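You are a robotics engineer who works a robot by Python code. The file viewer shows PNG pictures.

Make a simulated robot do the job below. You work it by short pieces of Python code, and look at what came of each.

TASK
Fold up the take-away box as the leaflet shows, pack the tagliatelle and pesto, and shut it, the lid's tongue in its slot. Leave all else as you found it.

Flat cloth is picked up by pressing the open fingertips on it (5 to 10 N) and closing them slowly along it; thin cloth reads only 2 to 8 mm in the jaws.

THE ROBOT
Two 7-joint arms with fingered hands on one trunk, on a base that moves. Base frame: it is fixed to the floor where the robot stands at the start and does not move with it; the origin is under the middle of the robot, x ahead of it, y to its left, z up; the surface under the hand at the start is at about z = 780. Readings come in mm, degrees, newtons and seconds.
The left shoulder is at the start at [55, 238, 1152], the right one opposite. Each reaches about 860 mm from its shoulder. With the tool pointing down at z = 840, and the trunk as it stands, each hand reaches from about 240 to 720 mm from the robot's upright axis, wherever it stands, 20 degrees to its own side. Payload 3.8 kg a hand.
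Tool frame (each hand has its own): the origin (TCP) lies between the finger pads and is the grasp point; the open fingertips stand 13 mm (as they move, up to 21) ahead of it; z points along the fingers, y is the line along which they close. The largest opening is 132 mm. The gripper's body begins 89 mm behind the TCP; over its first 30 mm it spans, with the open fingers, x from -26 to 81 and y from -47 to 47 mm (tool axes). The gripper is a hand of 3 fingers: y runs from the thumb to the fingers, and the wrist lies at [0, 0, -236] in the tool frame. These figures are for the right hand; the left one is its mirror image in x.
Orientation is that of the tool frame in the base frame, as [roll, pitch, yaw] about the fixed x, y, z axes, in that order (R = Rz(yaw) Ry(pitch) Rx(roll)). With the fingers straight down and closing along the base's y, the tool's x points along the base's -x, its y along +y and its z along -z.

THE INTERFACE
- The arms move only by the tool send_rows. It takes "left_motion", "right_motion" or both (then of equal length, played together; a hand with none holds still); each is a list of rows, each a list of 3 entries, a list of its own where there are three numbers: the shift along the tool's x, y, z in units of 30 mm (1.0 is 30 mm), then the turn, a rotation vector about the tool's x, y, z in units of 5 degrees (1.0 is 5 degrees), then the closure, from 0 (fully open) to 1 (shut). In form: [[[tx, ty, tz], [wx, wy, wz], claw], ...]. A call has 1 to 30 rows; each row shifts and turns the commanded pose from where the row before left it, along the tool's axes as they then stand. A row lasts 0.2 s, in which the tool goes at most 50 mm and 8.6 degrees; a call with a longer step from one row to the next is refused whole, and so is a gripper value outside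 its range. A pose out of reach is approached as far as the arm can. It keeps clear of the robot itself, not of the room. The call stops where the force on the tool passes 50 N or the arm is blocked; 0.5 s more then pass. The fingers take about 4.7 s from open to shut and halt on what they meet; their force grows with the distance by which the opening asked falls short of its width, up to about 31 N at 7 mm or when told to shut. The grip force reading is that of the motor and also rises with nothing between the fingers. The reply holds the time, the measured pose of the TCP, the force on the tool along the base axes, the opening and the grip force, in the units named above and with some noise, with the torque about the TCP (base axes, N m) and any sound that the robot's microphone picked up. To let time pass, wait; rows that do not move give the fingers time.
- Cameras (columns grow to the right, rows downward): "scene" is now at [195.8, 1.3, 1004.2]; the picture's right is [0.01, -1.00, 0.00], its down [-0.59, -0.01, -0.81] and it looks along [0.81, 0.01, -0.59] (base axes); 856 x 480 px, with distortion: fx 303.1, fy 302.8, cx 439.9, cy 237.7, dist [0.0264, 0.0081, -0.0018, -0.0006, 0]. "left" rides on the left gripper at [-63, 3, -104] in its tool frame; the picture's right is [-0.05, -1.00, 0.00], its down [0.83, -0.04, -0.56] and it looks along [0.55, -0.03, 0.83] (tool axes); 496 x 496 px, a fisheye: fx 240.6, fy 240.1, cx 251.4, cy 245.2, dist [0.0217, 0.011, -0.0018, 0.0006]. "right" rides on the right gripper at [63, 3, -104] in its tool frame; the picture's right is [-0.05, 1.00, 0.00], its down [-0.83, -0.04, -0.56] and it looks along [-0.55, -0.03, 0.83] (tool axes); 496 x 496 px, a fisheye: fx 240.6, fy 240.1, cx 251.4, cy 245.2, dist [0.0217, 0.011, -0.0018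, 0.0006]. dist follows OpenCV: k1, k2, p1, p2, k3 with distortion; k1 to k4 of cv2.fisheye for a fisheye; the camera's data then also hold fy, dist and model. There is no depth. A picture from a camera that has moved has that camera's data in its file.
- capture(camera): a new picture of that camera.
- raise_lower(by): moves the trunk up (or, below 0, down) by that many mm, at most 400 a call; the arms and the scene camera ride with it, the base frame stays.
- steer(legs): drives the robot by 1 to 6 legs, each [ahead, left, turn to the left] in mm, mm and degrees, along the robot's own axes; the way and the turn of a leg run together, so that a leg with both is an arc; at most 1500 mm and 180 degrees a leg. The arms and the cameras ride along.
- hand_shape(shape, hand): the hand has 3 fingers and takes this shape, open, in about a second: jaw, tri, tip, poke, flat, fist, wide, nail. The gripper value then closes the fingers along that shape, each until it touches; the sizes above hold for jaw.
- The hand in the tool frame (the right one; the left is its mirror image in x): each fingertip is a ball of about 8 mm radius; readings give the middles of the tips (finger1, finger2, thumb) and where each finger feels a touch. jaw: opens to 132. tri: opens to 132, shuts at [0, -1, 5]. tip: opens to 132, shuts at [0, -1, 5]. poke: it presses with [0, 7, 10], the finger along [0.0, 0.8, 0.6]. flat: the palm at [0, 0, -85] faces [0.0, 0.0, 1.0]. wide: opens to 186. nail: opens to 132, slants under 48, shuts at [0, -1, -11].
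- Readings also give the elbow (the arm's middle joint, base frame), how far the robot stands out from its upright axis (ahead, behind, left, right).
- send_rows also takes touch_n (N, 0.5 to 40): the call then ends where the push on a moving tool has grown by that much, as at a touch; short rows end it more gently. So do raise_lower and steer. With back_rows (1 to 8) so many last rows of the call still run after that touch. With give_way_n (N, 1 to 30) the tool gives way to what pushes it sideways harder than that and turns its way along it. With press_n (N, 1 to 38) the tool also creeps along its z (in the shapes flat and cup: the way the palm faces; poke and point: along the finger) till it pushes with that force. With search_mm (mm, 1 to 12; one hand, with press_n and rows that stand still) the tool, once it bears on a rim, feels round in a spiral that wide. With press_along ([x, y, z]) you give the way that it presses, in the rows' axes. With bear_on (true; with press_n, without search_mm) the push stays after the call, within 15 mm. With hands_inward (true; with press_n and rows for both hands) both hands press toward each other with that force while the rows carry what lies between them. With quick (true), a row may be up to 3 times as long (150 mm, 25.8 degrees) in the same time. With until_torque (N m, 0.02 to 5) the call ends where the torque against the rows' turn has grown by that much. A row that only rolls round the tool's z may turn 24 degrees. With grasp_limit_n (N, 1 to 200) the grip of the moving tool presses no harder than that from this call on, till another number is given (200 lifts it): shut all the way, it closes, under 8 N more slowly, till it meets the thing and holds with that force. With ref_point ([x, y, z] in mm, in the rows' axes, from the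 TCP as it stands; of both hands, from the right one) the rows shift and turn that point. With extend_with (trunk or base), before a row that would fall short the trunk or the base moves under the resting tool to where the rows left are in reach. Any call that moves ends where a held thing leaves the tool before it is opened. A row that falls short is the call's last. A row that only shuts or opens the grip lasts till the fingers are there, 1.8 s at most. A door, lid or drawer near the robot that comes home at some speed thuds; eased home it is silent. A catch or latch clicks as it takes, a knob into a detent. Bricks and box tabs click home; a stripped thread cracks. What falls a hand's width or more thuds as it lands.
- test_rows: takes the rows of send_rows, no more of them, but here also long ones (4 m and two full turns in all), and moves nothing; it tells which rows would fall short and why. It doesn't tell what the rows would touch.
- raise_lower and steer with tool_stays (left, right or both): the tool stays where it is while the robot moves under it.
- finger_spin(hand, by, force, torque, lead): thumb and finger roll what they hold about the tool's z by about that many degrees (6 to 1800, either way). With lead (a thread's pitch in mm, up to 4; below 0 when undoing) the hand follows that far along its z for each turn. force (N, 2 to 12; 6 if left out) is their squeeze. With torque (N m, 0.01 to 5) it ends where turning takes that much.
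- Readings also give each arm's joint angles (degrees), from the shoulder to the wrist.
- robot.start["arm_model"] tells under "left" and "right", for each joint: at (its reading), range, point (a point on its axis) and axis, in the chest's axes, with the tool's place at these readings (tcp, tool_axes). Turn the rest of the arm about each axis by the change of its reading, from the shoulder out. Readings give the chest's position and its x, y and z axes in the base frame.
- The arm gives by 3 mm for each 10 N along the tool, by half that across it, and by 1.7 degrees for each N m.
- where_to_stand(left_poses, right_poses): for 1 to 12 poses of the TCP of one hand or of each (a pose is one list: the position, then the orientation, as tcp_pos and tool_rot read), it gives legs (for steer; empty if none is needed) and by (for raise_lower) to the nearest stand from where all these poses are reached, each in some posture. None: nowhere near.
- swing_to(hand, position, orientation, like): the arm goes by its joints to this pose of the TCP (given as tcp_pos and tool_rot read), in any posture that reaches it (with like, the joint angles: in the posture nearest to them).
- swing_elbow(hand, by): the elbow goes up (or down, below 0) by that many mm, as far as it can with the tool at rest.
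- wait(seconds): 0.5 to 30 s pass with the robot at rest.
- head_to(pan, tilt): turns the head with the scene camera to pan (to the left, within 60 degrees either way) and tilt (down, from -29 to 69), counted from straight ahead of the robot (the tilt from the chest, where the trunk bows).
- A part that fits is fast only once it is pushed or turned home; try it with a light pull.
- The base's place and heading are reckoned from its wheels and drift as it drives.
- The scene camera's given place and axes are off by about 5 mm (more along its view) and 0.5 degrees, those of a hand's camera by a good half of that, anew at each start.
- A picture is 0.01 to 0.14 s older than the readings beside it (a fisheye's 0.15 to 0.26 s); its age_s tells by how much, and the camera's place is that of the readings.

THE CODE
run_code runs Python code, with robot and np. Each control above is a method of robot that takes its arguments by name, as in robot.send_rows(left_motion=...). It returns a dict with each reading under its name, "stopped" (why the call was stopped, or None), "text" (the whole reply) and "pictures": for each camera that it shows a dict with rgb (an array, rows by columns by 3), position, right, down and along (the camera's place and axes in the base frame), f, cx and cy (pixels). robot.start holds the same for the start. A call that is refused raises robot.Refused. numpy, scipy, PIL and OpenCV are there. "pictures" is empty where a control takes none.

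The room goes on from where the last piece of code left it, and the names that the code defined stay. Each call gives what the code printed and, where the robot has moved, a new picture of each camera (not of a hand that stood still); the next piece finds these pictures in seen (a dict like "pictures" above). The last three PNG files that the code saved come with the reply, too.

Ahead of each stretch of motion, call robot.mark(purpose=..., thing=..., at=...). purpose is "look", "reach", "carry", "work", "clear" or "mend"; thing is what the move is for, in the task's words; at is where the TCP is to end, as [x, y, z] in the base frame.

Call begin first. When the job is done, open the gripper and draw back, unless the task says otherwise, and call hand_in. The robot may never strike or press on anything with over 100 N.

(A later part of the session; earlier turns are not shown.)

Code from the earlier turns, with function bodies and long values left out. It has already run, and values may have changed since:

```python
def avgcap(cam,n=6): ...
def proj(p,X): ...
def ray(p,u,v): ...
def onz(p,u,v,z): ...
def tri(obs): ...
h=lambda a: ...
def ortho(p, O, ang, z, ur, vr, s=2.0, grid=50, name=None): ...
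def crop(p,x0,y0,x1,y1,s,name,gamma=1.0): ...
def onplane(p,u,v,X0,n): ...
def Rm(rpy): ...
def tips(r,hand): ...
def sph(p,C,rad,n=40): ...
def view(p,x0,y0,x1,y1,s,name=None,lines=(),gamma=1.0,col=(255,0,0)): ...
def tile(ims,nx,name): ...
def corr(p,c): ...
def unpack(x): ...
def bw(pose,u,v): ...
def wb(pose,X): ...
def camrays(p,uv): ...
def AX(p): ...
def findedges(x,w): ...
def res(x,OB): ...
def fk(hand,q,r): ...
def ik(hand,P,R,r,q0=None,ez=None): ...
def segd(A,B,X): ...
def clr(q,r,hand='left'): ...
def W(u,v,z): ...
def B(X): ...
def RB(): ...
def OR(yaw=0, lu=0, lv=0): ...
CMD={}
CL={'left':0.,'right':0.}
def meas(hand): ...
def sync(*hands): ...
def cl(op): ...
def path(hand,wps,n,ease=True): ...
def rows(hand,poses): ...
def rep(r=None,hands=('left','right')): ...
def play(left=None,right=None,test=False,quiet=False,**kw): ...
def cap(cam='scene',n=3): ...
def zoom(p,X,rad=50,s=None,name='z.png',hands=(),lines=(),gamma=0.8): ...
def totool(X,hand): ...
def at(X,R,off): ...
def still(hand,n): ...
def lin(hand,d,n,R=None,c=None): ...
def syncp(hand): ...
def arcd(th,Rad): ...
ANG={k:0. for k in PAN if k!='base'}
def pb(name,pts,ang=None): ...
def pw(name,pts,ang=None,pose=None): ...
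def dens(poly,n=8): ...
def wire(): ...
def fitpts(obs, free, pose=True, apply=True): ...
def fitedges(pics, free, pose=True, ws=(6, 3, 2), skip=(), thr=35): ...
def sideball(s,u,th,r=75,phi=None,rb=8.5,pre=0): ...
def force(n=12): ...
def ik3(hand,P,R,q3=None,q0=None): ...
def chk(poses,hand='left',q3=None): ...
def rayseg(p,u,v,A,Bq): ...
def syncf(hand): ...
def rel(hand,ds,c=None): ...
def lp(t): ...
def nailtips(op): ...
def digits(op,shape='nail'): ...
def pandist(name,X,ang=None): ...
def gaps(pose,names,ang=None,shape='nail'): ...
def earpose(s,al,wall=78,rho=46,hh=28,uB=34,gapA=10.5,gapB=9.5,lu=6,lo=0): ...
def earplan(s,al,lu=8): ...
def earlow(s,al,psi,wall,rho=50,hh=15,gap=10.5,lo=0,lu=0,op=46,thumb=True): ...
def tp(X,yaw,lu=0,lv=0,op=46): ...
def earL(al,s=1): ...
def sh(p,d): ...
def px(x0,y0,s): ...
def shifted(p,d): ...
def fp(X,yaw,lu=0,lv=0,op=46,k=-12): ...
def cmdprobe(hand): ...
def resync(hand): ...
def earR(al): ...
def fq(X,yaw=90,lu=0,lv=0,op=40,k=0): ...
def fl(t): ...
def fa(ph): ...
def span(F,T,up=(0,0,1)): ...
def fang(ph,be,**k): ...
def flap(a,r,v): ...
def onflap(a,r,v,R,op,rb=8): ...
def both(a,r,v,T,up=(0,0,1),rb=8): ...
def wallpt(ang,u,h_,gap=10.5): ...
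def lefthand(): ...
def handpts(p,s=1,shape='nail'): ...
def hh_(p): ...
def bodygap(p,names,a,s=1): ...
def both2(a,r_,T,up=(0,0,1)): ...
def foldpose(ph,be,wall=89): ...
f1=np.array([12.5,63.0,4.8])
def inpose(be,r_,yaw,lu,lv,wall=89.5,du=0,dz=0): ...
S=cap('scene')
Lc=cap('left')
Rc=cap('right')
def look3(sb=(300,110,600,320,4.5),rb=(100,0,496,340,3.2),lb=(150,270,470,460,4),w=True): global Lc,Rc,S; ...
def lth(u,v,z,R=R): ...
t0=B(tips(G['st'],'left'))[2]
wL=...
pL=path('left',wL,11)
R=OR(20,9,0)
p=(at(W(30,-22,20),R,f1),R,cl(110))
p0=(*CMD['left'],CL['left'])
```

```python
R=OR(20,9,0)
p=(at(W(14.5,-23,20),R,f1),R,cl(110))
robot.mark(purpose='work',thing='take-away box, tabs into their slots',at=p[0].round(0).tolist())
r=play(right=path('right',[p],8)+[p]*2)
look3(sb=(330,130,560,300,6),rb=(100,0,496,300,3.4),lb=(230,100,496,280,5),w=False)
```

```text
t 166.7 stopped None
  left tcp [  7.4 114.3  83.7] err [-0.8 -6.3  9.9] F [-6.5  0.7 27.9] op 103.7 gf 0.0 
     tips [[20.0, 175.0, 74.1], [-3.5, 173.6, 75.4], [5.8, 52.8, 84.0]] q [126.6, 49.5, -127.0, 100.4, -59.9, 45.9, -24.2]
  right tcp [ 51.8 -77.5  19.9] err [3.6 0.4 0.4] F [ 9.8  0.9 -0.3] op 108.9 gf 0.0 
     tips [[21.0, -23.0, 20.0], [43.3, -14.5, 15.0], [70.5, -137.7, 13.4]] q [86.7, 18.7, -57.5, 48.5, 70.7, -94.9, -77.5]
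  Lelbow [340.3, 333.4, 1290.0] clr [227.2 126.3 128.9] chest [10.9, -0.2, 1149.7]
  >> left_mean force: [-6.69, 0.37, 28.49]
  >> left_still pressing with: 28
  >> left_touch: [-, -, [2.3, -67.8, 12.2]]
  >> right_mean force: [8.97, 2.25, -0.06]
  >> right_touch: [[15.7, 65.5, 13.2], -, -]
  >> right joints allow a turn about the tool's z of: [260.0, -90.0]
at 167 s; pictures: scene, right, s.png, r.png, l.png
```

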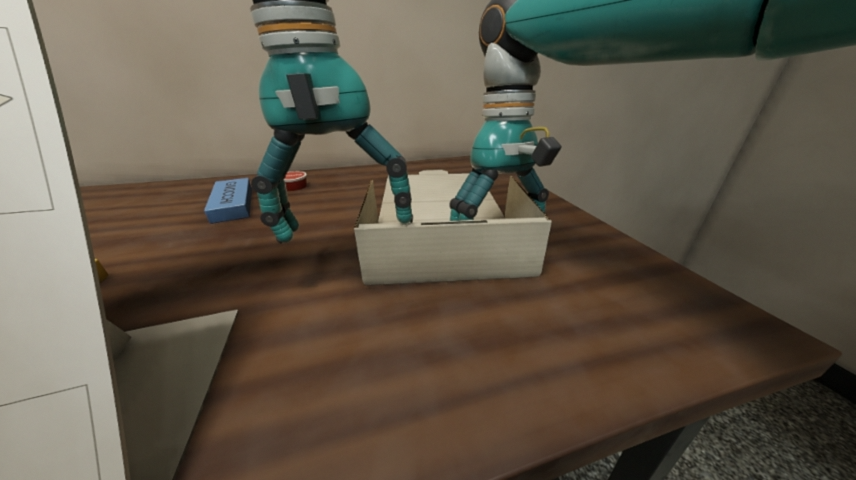

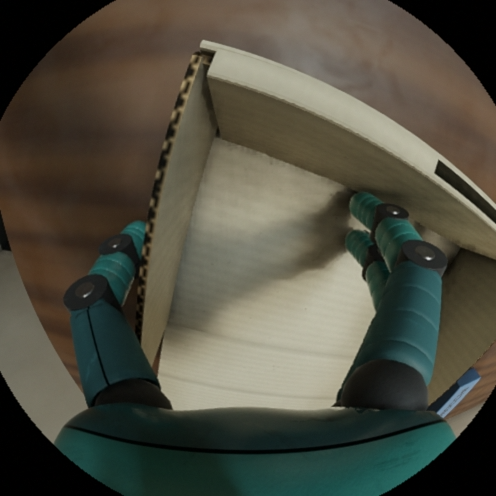

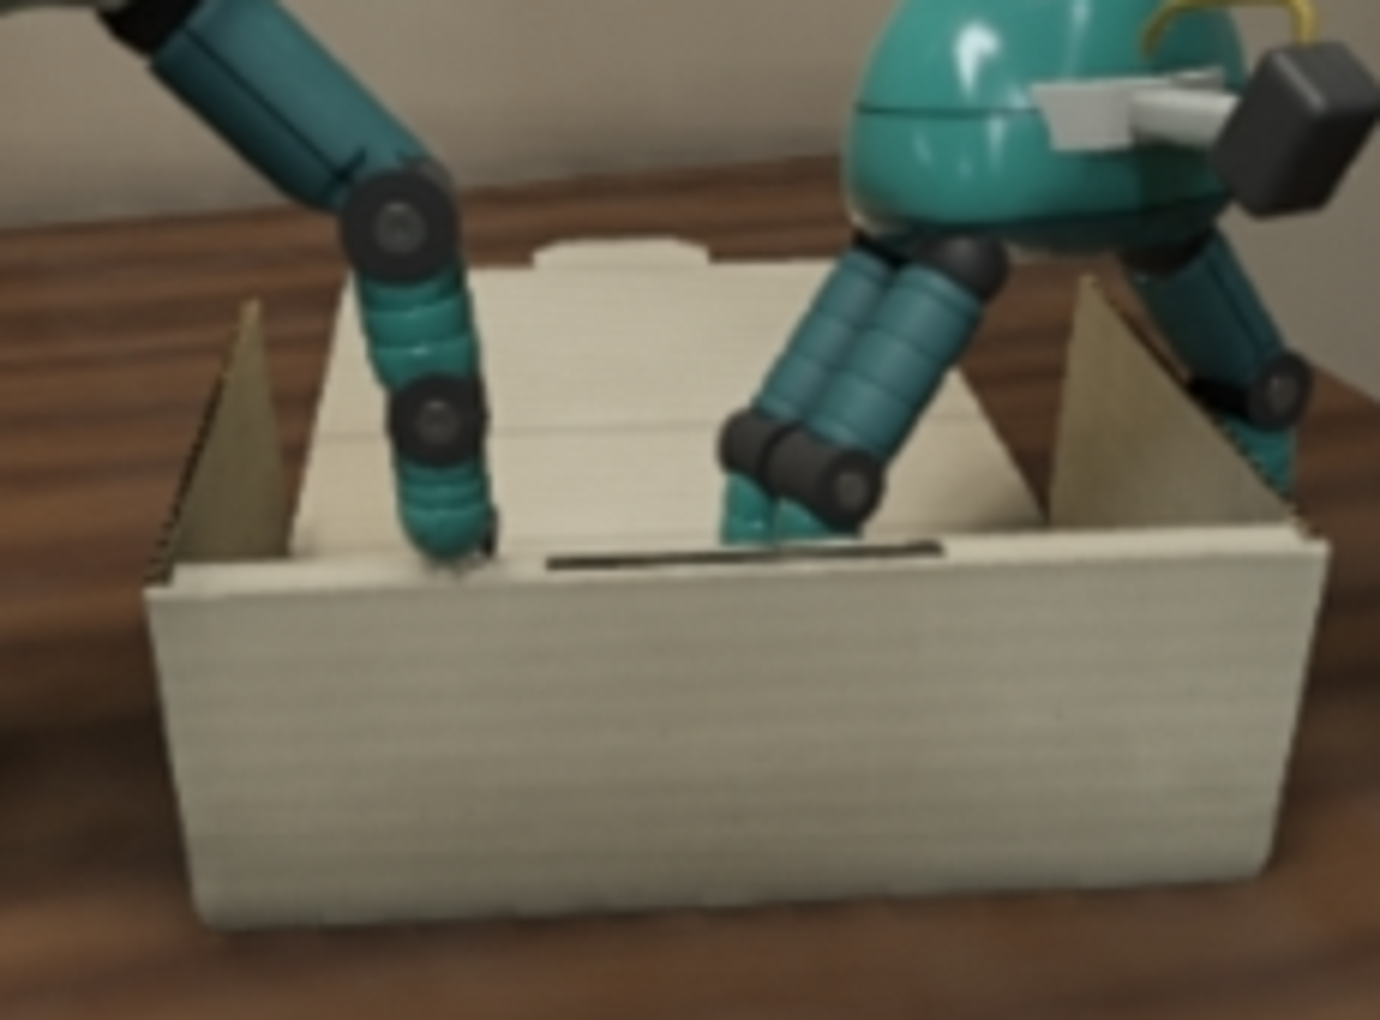

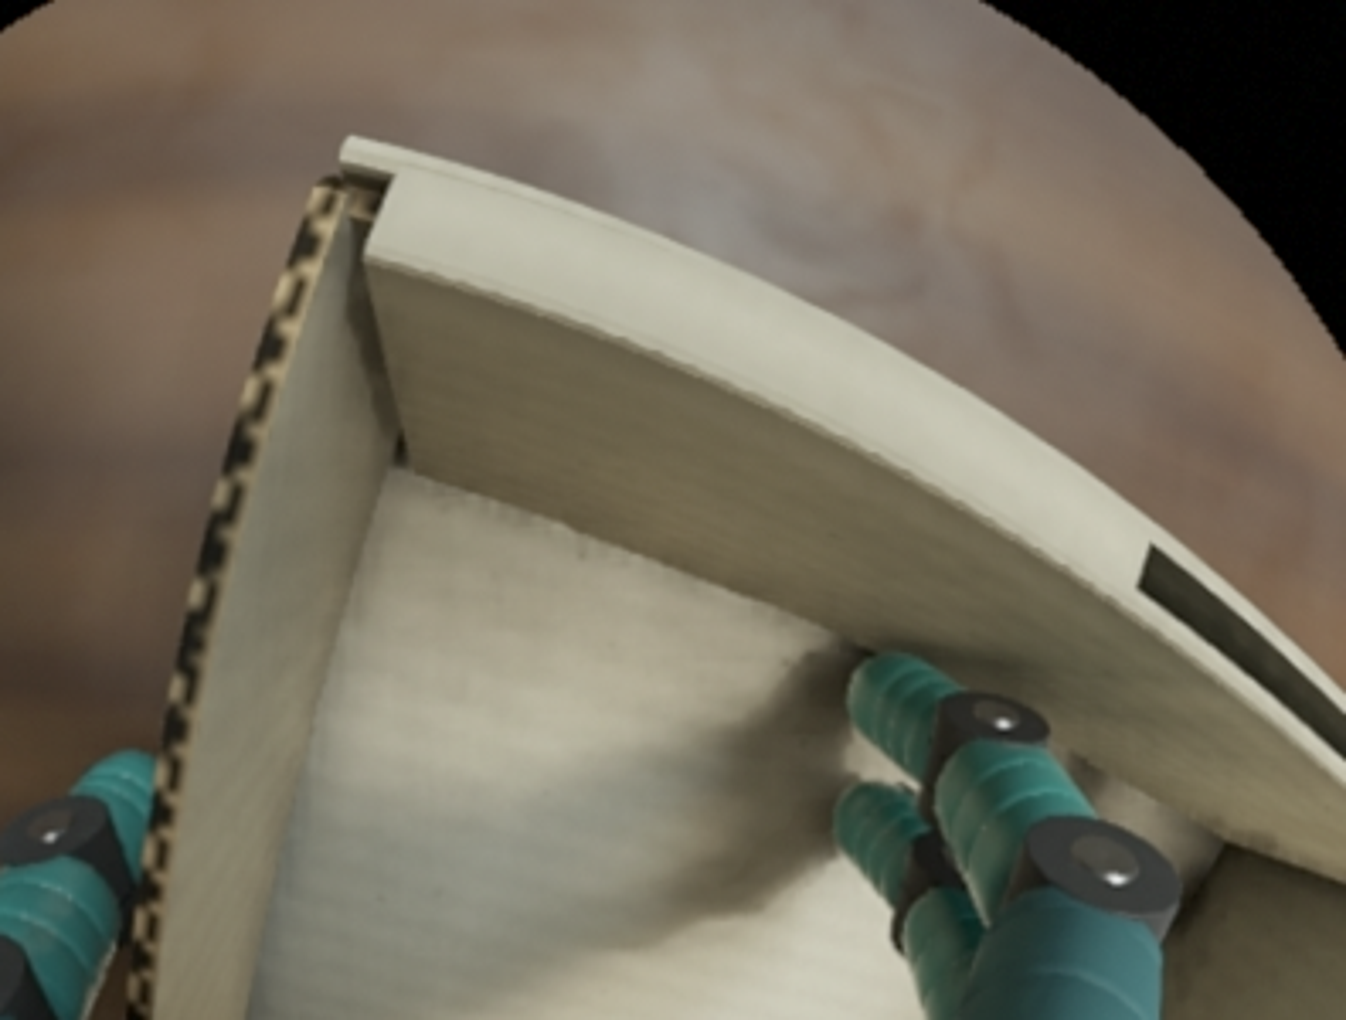

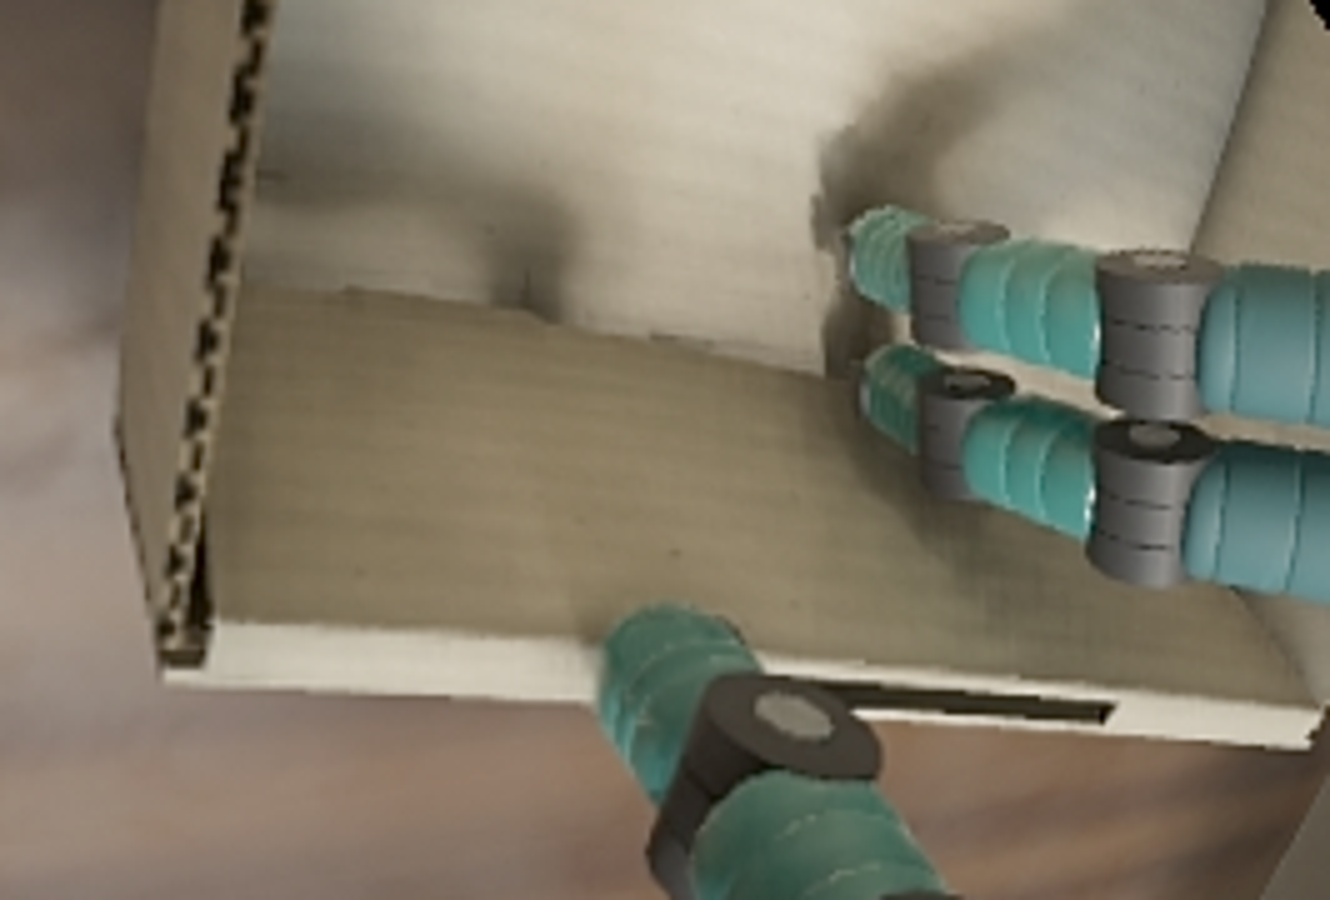

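```python
ps_=px(330,130,6); pr_=px(100,0,3.4); pl_=px(230,100,5)
ANG.update(front=89.5,spine=88,inner=77,sideL=89,sideR=89)
obs=[(S,'front',(-74.3,108,-2.2),ps_(143,592)),(S,'front',(-74.3,-108,-2.2),ps_(1331,546)),
     (S,'front',(1.5,108,-2.2),ps_(199,924)),(S,'front',(1.5,-108,-2.2),ps_(1268,872)),(S,'lid',(402,34.5),ps_(534,270)),(S,'lid',(402,-34.5),ps_(711,265)),
     (Rc,'front',(-74.3,-108,-1.1),pr_(342,148)),(Rc,'inner',(-153.6,-101,-2.2),pr_(408,466)),
     (Lc,'front',(-74.3,108,-1.1),pl_(163,675)),(Lc,'front',(-74.3,-108,-1.1),pl_(1320,745))]
fitpts(obs,['inner'])
rep()
view(S,330,130,570,300,5.5,'s.png',wire()); view(Rc,100,0,496,440,2.8,'r.png',wire(),gamma=.8); view(Lc,230,100,496,280,5,'l.png',wire(),gamma=.7)
print(gaps((*meas('right'),cl(110)),['sideR']), (RB().T@CMD['right'][1]).round(2))
```

```text
pose [490.08, 18.03, 9.4, 783.1] {'inner': 81.9} res [-0.4, -0.8, -0.3, -1.1, -0.3, -0.0, -1.2, -0.8, -0.6, -0.4, -0.9, -0.4, -4.5, -3.9, 0.5, 0.2, -1.4, -0.7, -2.6, -1.5]
t 166.7 stopped None
  left tcp [  3.9 116.6  83.7] err [-0.4 -6.3  9.9] F [-6.5  0.3 27.9] op 103.7 gf 0.0 
     tips [[12.3, 178.0, 74.1], [-11.1, 175.0, 75.4], [6.5, 55.1, 84.0]] q [126.6, 49.5, -127.0, 100.4, -59.9, 45.9, -24.2]
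  right tcp [ 61.3 -71.7  19.9] err [3.6 0.7 0.4] F [ 9.7  1.5 -0.3] op 108.9 gf 0.0 
     tips [[26.8, -19.5, 20.0], [48.5, -9.4, 15.0], [84.2, -130.5, 13.4]] q [86.7, 18.7, -57.5, 48.5, 70.7, -94.9, -77.5]
  Lelbow [340.3, 333.4, 1290.0] clr [227.2 126.3 128.9] chest [10.9, -0.2, 1149.7]
  >> left_mean force: [-6.69, 0.37, 28.49]
  >> left_still pressing with: 28
  >> left_touch: [-, -, [2.3, -67.8, 12.2]]
  >> right_mean force: [8.97, 2.25, -0.06]
  >> right_touch: [[15.7, 65.5, 13.2], -, -]
  >> right joints allow a turn about the tool's z of: [260.0, -90.0]
{'sideR': ['60@15', '66@15', '-1@10']} [[-0.9 -0.4 -0.2]
 [-0.4  0.9 -0. ]
 [ 0.1  0.1 -1. ]]
at 167 s; pictures: s.png, r.png, l.png
```

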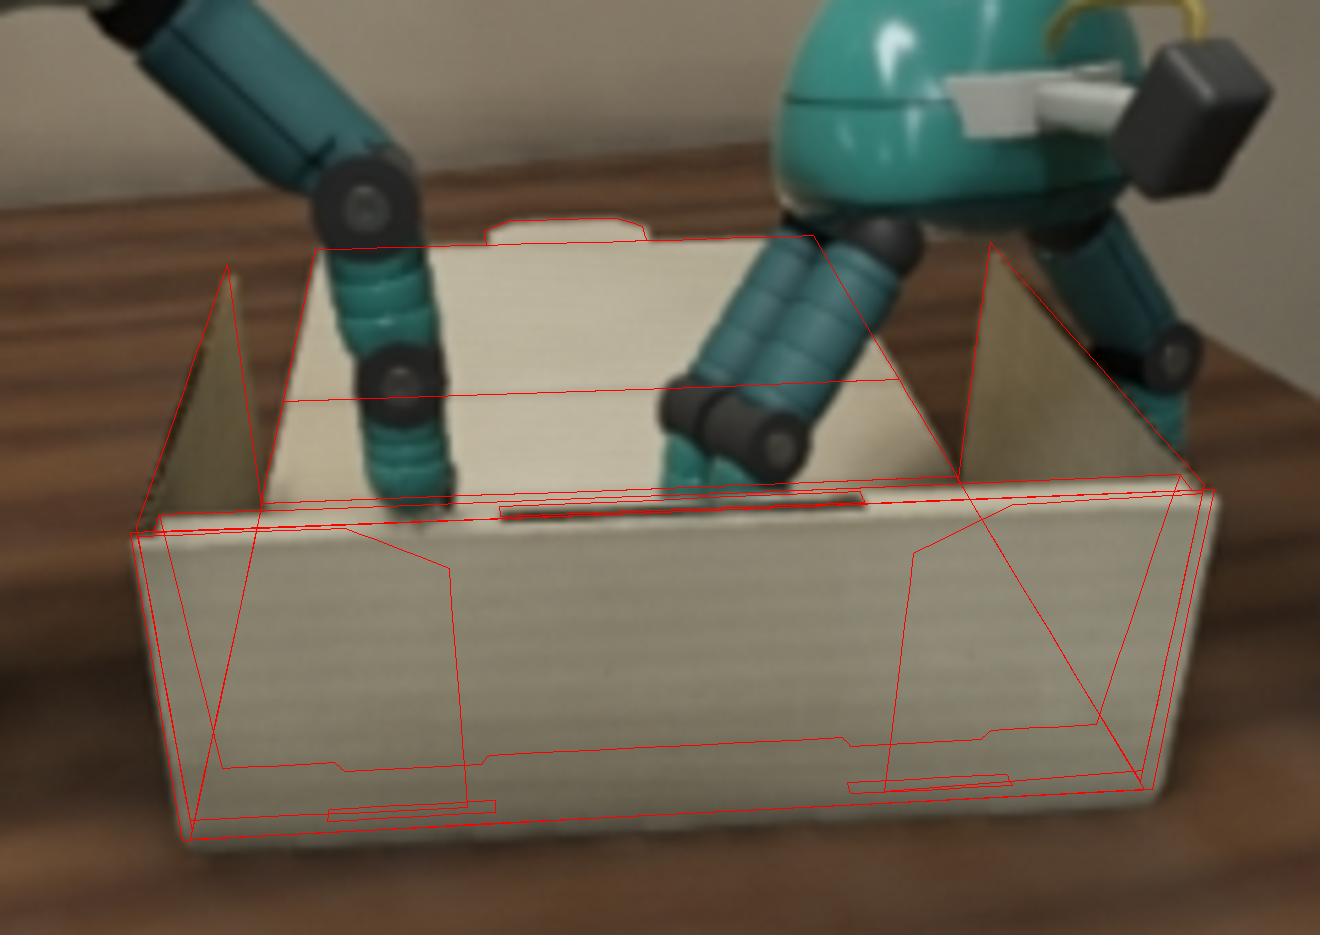

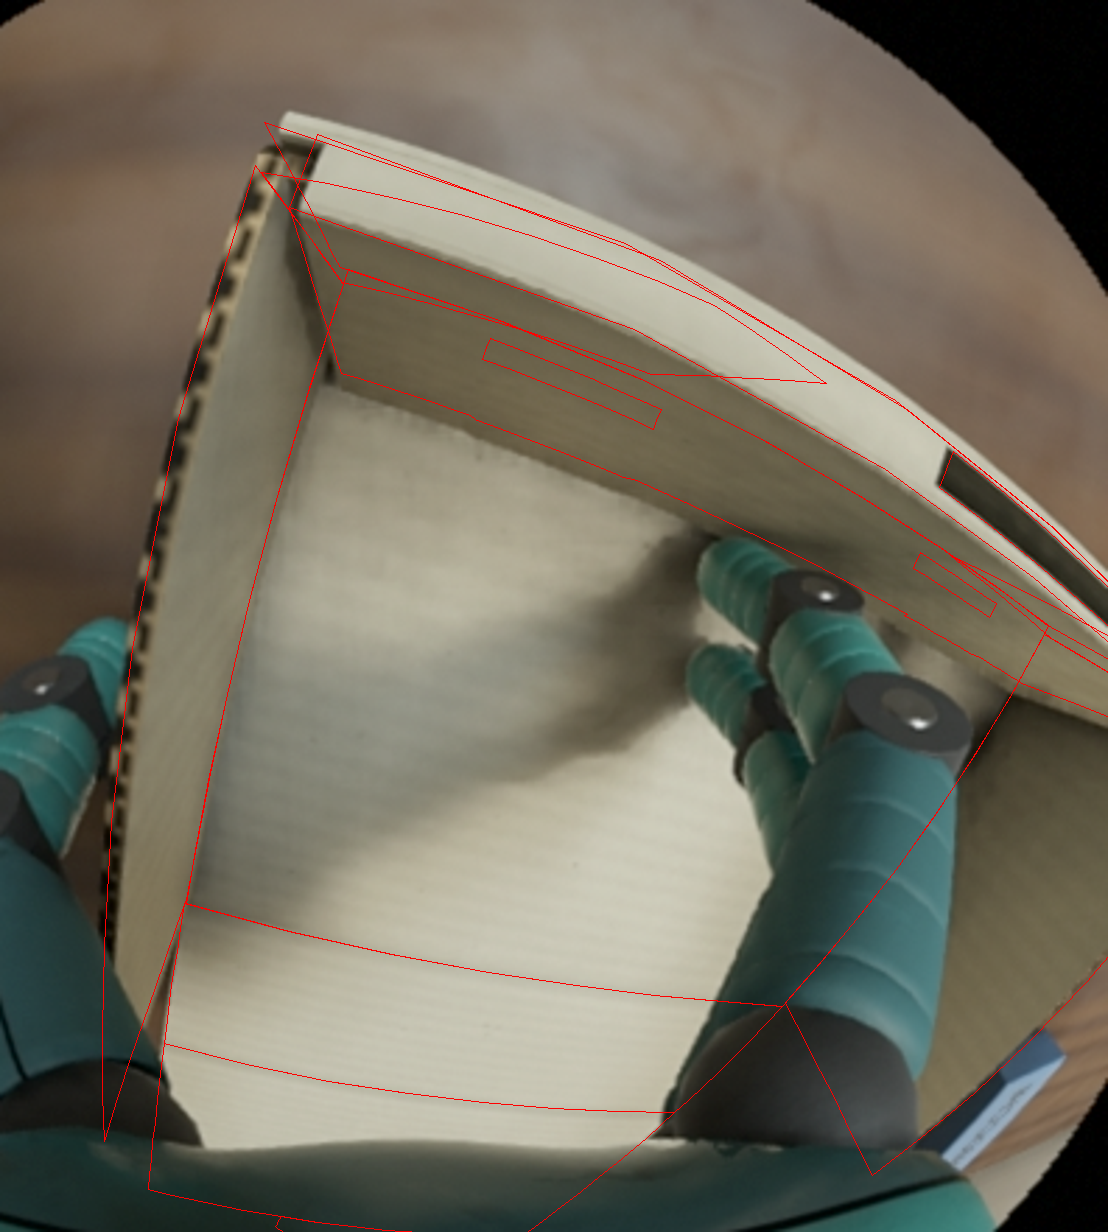

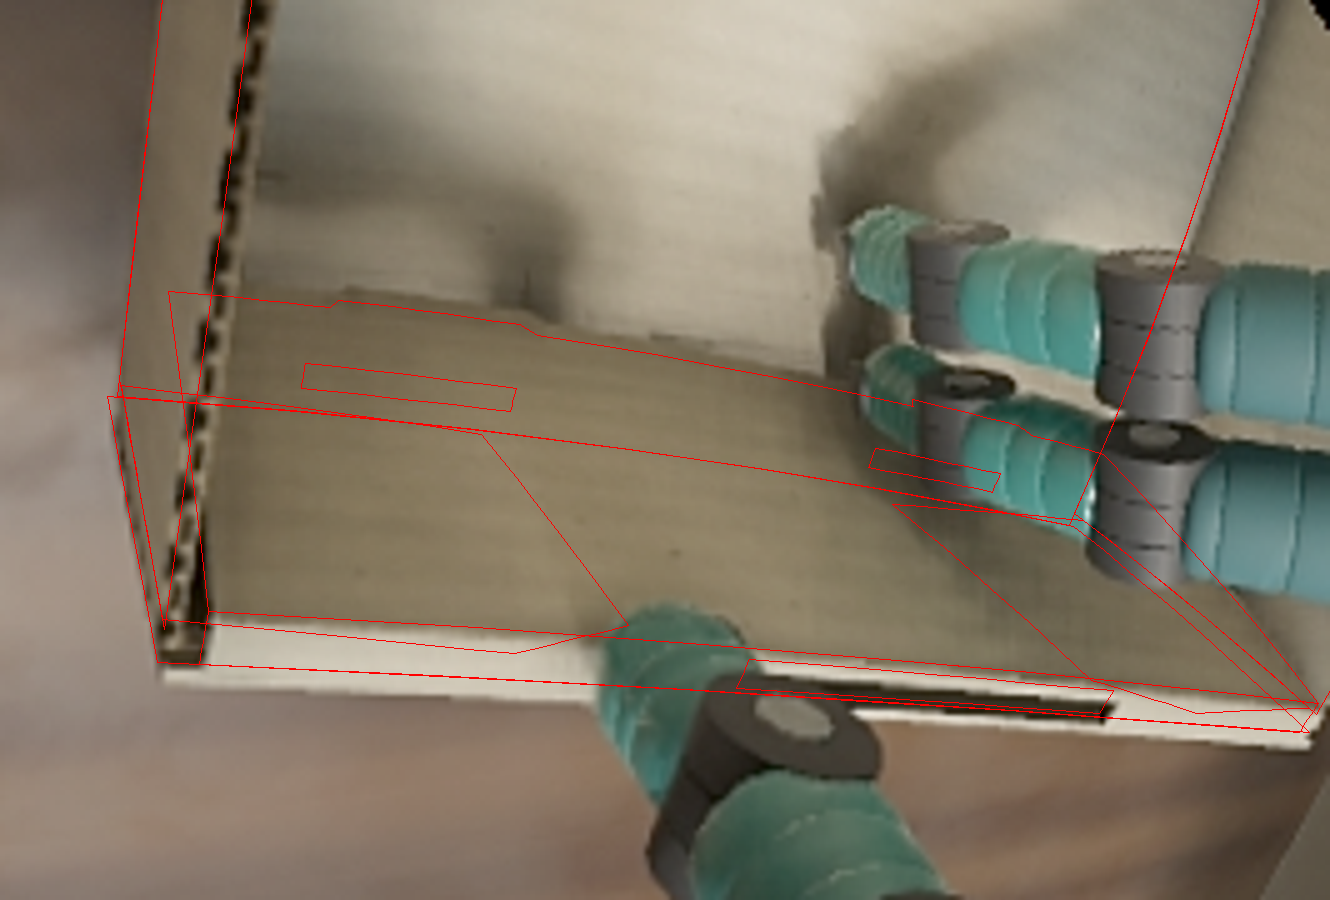

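```python
resync('left'); p0=(*CMD['left'],CL['left'])
r=play(left=[sh(p0,[0,-min(i,5)*0.7,0]) for i in range(1,8)],press_n=8,bear_on=True)
resync('left')
R=CMD['right'][1]; c=B(CMD['right'][0]+R@f1); print(c)
p=(at(W(13.5,c[1]+3,24),R,f1),R,cl(110))
r=play(right=path('right',[p],5)+[p]*2)
look3(sb=(330,130,570,300,5.5),rb=(100,0,496,300,3.4),lb=(230,100,496,280,5),w=False)
```

```text
t 168.6 stopped None
  left tcp [  6.7 116.5  88. ] err [ 2.5 -2.6 16.5] F [-3.9 -1.   9.2] op 102.5 gf 0.1 
     tips [[14.4, 178.4, 81.1], [-8.9, 175.2, 82.4], [9.4, 57.8, 85.9]] q [127.4, 47.9, -127.1, 99.3, -59.3, 48.6, -22.9]
  right tcp [ 59.6 -72.2  20.8] err [1.9 0.1 1.3] F [ 3.  -0.4  0.4] op 110.7 gf 0.0 
     tips [[21.9, -17.3, 20.9], [45.7, -10.2, 16.3], [83.4, -130.6, 13.9]] q [86.6, 18.8, -57.6, 48.9, 70.9, -95.4, -78.1]
  Lelbow [342.3, 321.8, 1291.3] clr [229.2 134.2 135.7] chest [11.8, -0.3, 1149.7]
  >> left_mean force: [-2.46, -1.64, 9.87]
  >> left_still pressing with: 8
  >> left_touch: [-, -, [3.2, -65.6, 13.3]]
  >> right_mean force: [2.68, 0.06, 0.77]
  >> right_touch: [[16.1, 69.9, 13.1], -, -]
  >> left joints allow a turn about the tool's z of: [160.0, -210.0]
[ 20.4 -19.9  20. ]
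t 171.2 stopped None
  left tcp [  6.3 118.2  76.9] err [ 1.2 -0.8 -6.5] F [-0.5 -0.7 -0.5] op 104.6 gf 0.0 
     tips [[13.7, 180.3, 71.5], [-9.6, 176.9, 72.7], [10.1, 56.4, 72.2]] q [126.6, 46.4, -127.6, 98.4, -59.9, 48.6, -21.8]
  right tcp [ 50.6 -68.8  22.9] err [-0.3  0.6 -0.6] F [ 0.5 -0.5  0. ] op 110.0 gf 0.1 
     tips [[14.1, -15.3, 22.6], [36.4, -6.8, 18.2], [74.5, -127.1, 16.1]] q [85.6, 20.2, -57.3, 53.6, 71.0, -96.5, -75.5]
  Lelbow [345.6, 318.5, 1286.5] clr [225.5 130.7 139. ] chest [12.0, -0.9, 1150.1]
  >> left_mean force: [-0.33, 0.42, 1.83]
  >> left_still pressing with: 8
  >> right_mean force: [1.24, 0.27, 0.56]
  >> right_touch: [[15.6, 69.6, 12.8], -, -]
  >> right joints allow a turn about the tool's z of: [260.0, -90.0]
at 171 s; pictures: scene, right, left, s.png, r.png, l.png
```

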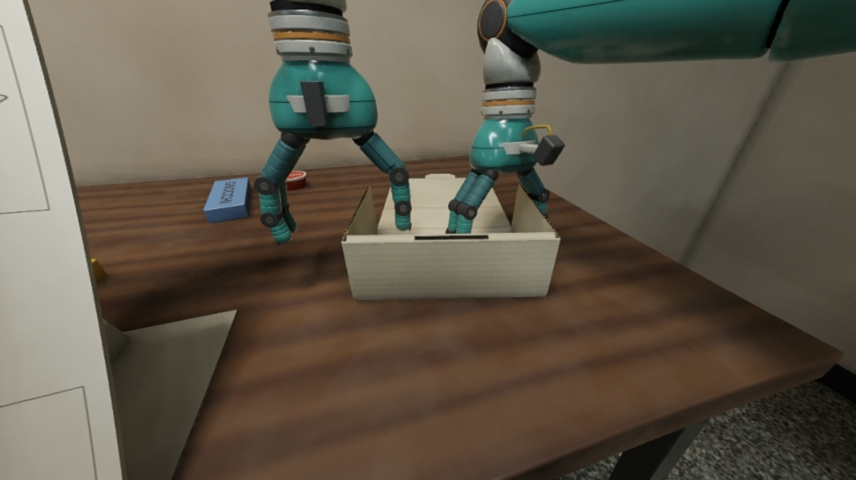

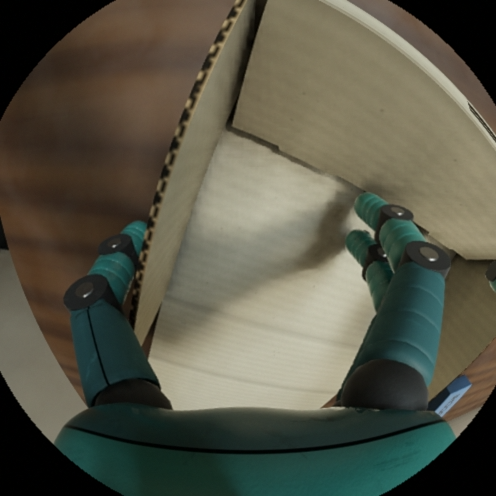

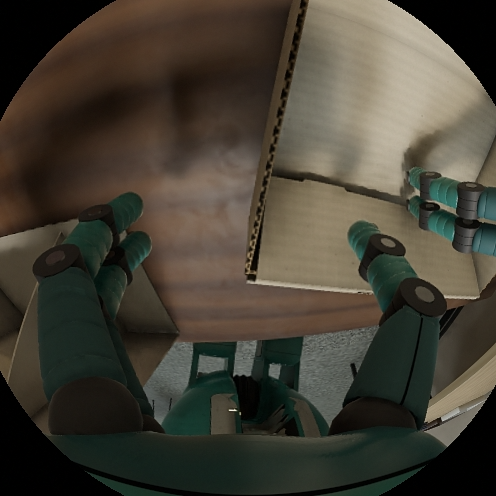

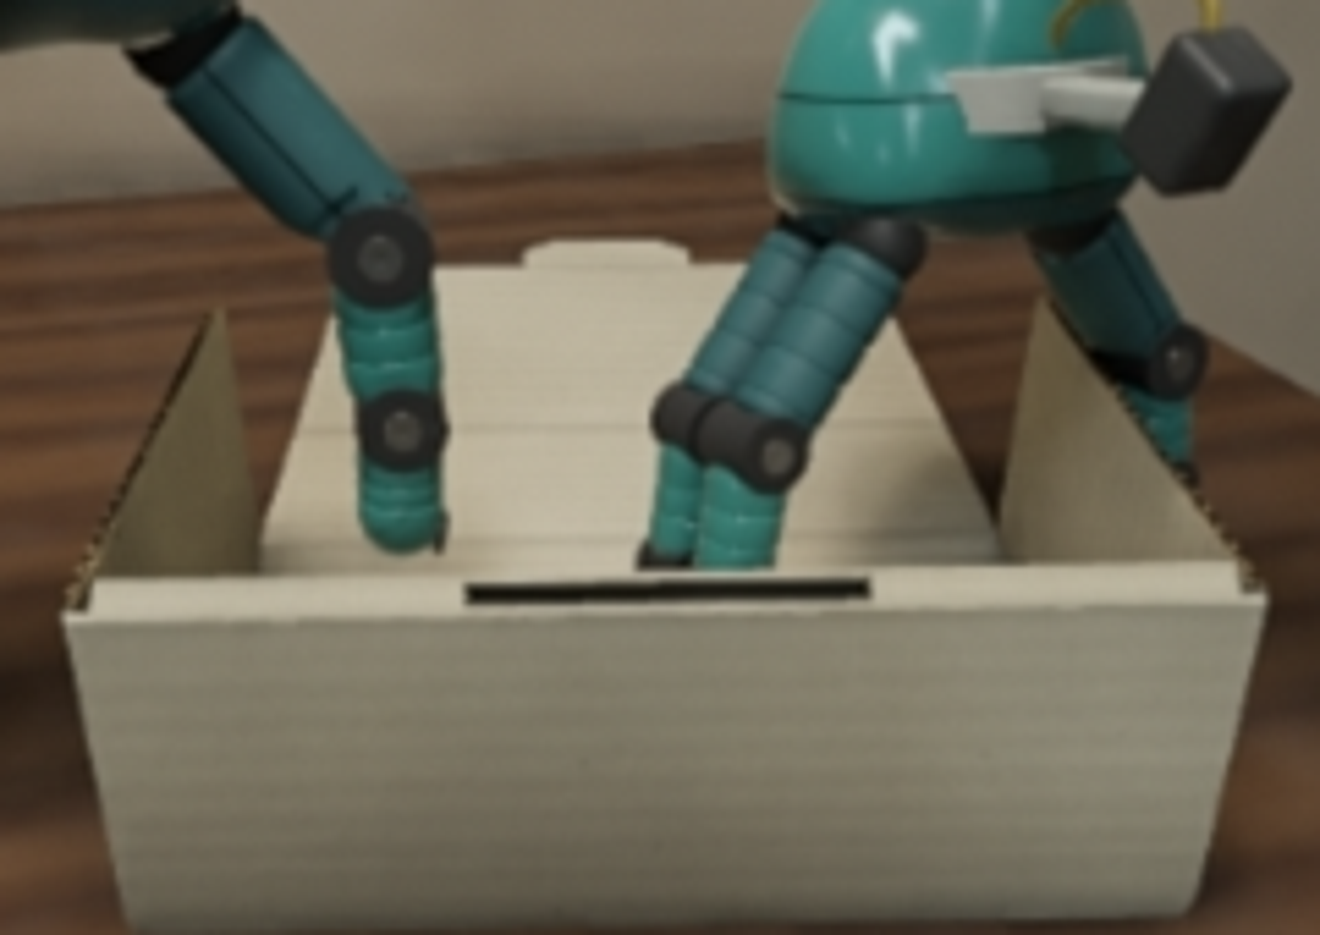

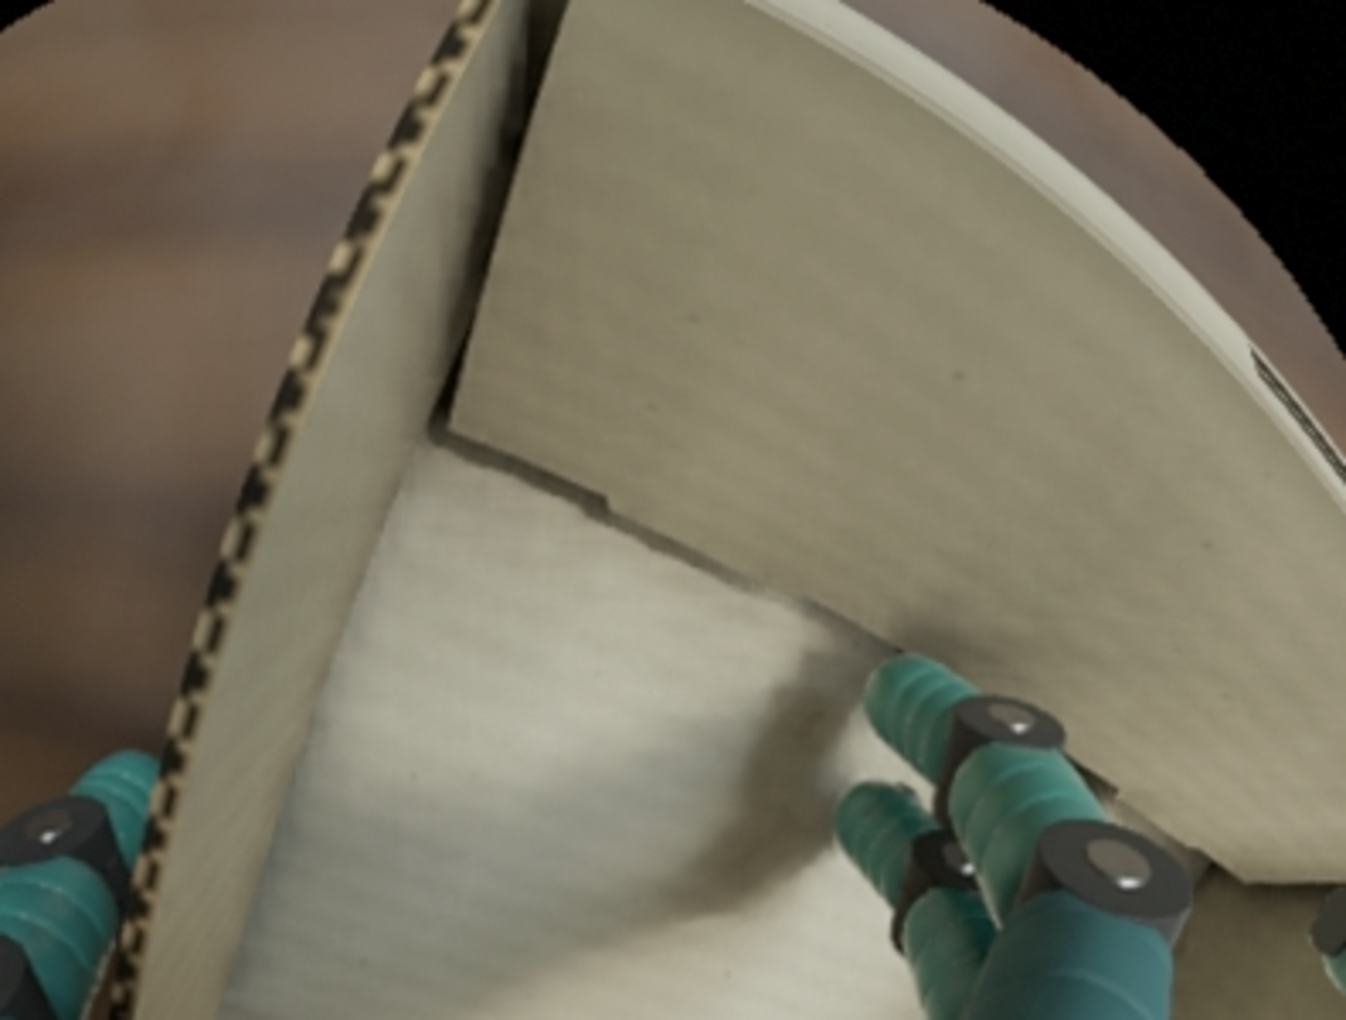

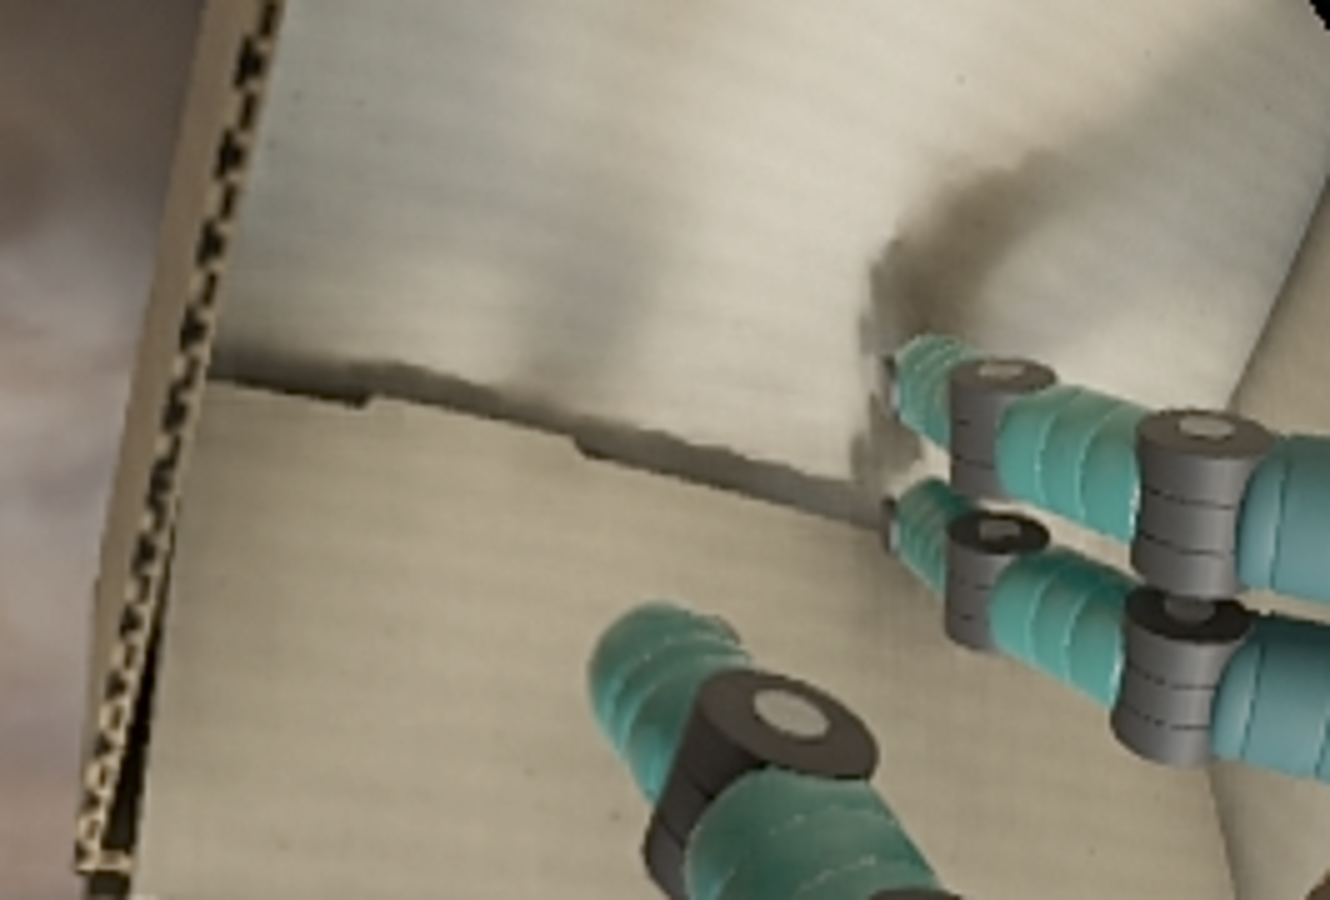

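```python
ps_=px(330,130,5.5); pl_=px(230,100,5)
ANG.update(front=88,spine=58,inner=94,sideL=88,sideR=88)
obs=[(S,'front',(-74.3,108,-2.2),ps_(63,618)),(S,'front',(-74.3,-108,-2.2),ps_(1269,598)),
     (S,'front',(1.5,108,-2.2),ps_(131,930)),(S,'front',(1.5,-108,-2.2),ps_(1195,912)),(S,'lid',(402,34.5),ps_(524,267)),(S,'lid',(402,-34.5),ps_(690,265)),
     (Rc,'inner',(-153.6,-101,-2.2),pr_(450,424)),
     (Lc,'front',(-74.3,108,-1.1),(245.5,280)),(Lc,'inner',(-156.6,74,-2.2),pl_(372,397))]
fitpts(obs,['inner'])
resync('left'); rep()
view(S,330,130,570,310,5.5,'s.png',wire()); view(Rc,100,0,496,440,2.8,'r.png',wire(),gamma=.8); view(Lc,220,120,496,320,5,'l.png',wire(),gamma=.7)
```

```text
pose [458.25, 19.65, 6.05, 783.1] {'inner': 96.0} res [-0.2, -1.3, -0.0, -0.8, -0.6, -0.6, -0.7, -0.8, 0.7, -0.4, 1.0, -0.3, -4.2, -0.0, -1.7, 2.0, -0.2, 0.9]
t 171.2 stopped None
  left tcp [ 30.9 113.4  76.9] err [ 1.5 -0.7  2.9] F [-0.5 -0.8 -0.5] op 104.6 gf 0.0 
     tips [[34.6, 175.8, 71.5], [11.5, 171.0, 72.7], [38.2, 52.0, 72.2]] q [126.6, 46.4, -127.6, 98.4, -59.9, 48.6, -21.8]
  right tcp [ 86.  -70.7  22.9] err [-0.3  0.6 -0.6] F [ 0.6 -0.5  0. ] op 110.0 gf 0.1 
     tips [[46.4, -19.5, 22.6], [68.2, -9.6, 18.2], [113.3, -127.5, 16.1]] q [85.6, 20.2, -57.3, 53.6, 71.0, -96.5, -75.5]
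  Lelbow [345.6, 318.5, 1286.5] clr [225.5 130.7 139. ] chest [12.0, -0.9, 1150.1]
  >> left_mean force: [-0.33, 0.42, 1.83]
  >> left_still pressing with: 8
  >> right_mean force: [1.24, 0.27, 0.56]
  >> right_touch: [[15.6, 69.6, 12.8], -, -]
  >> right joints allow a turn about the tool's z of: [260.0, -90.0]
at 171 s; pictures: scene, s.png, r.png, l.png
```

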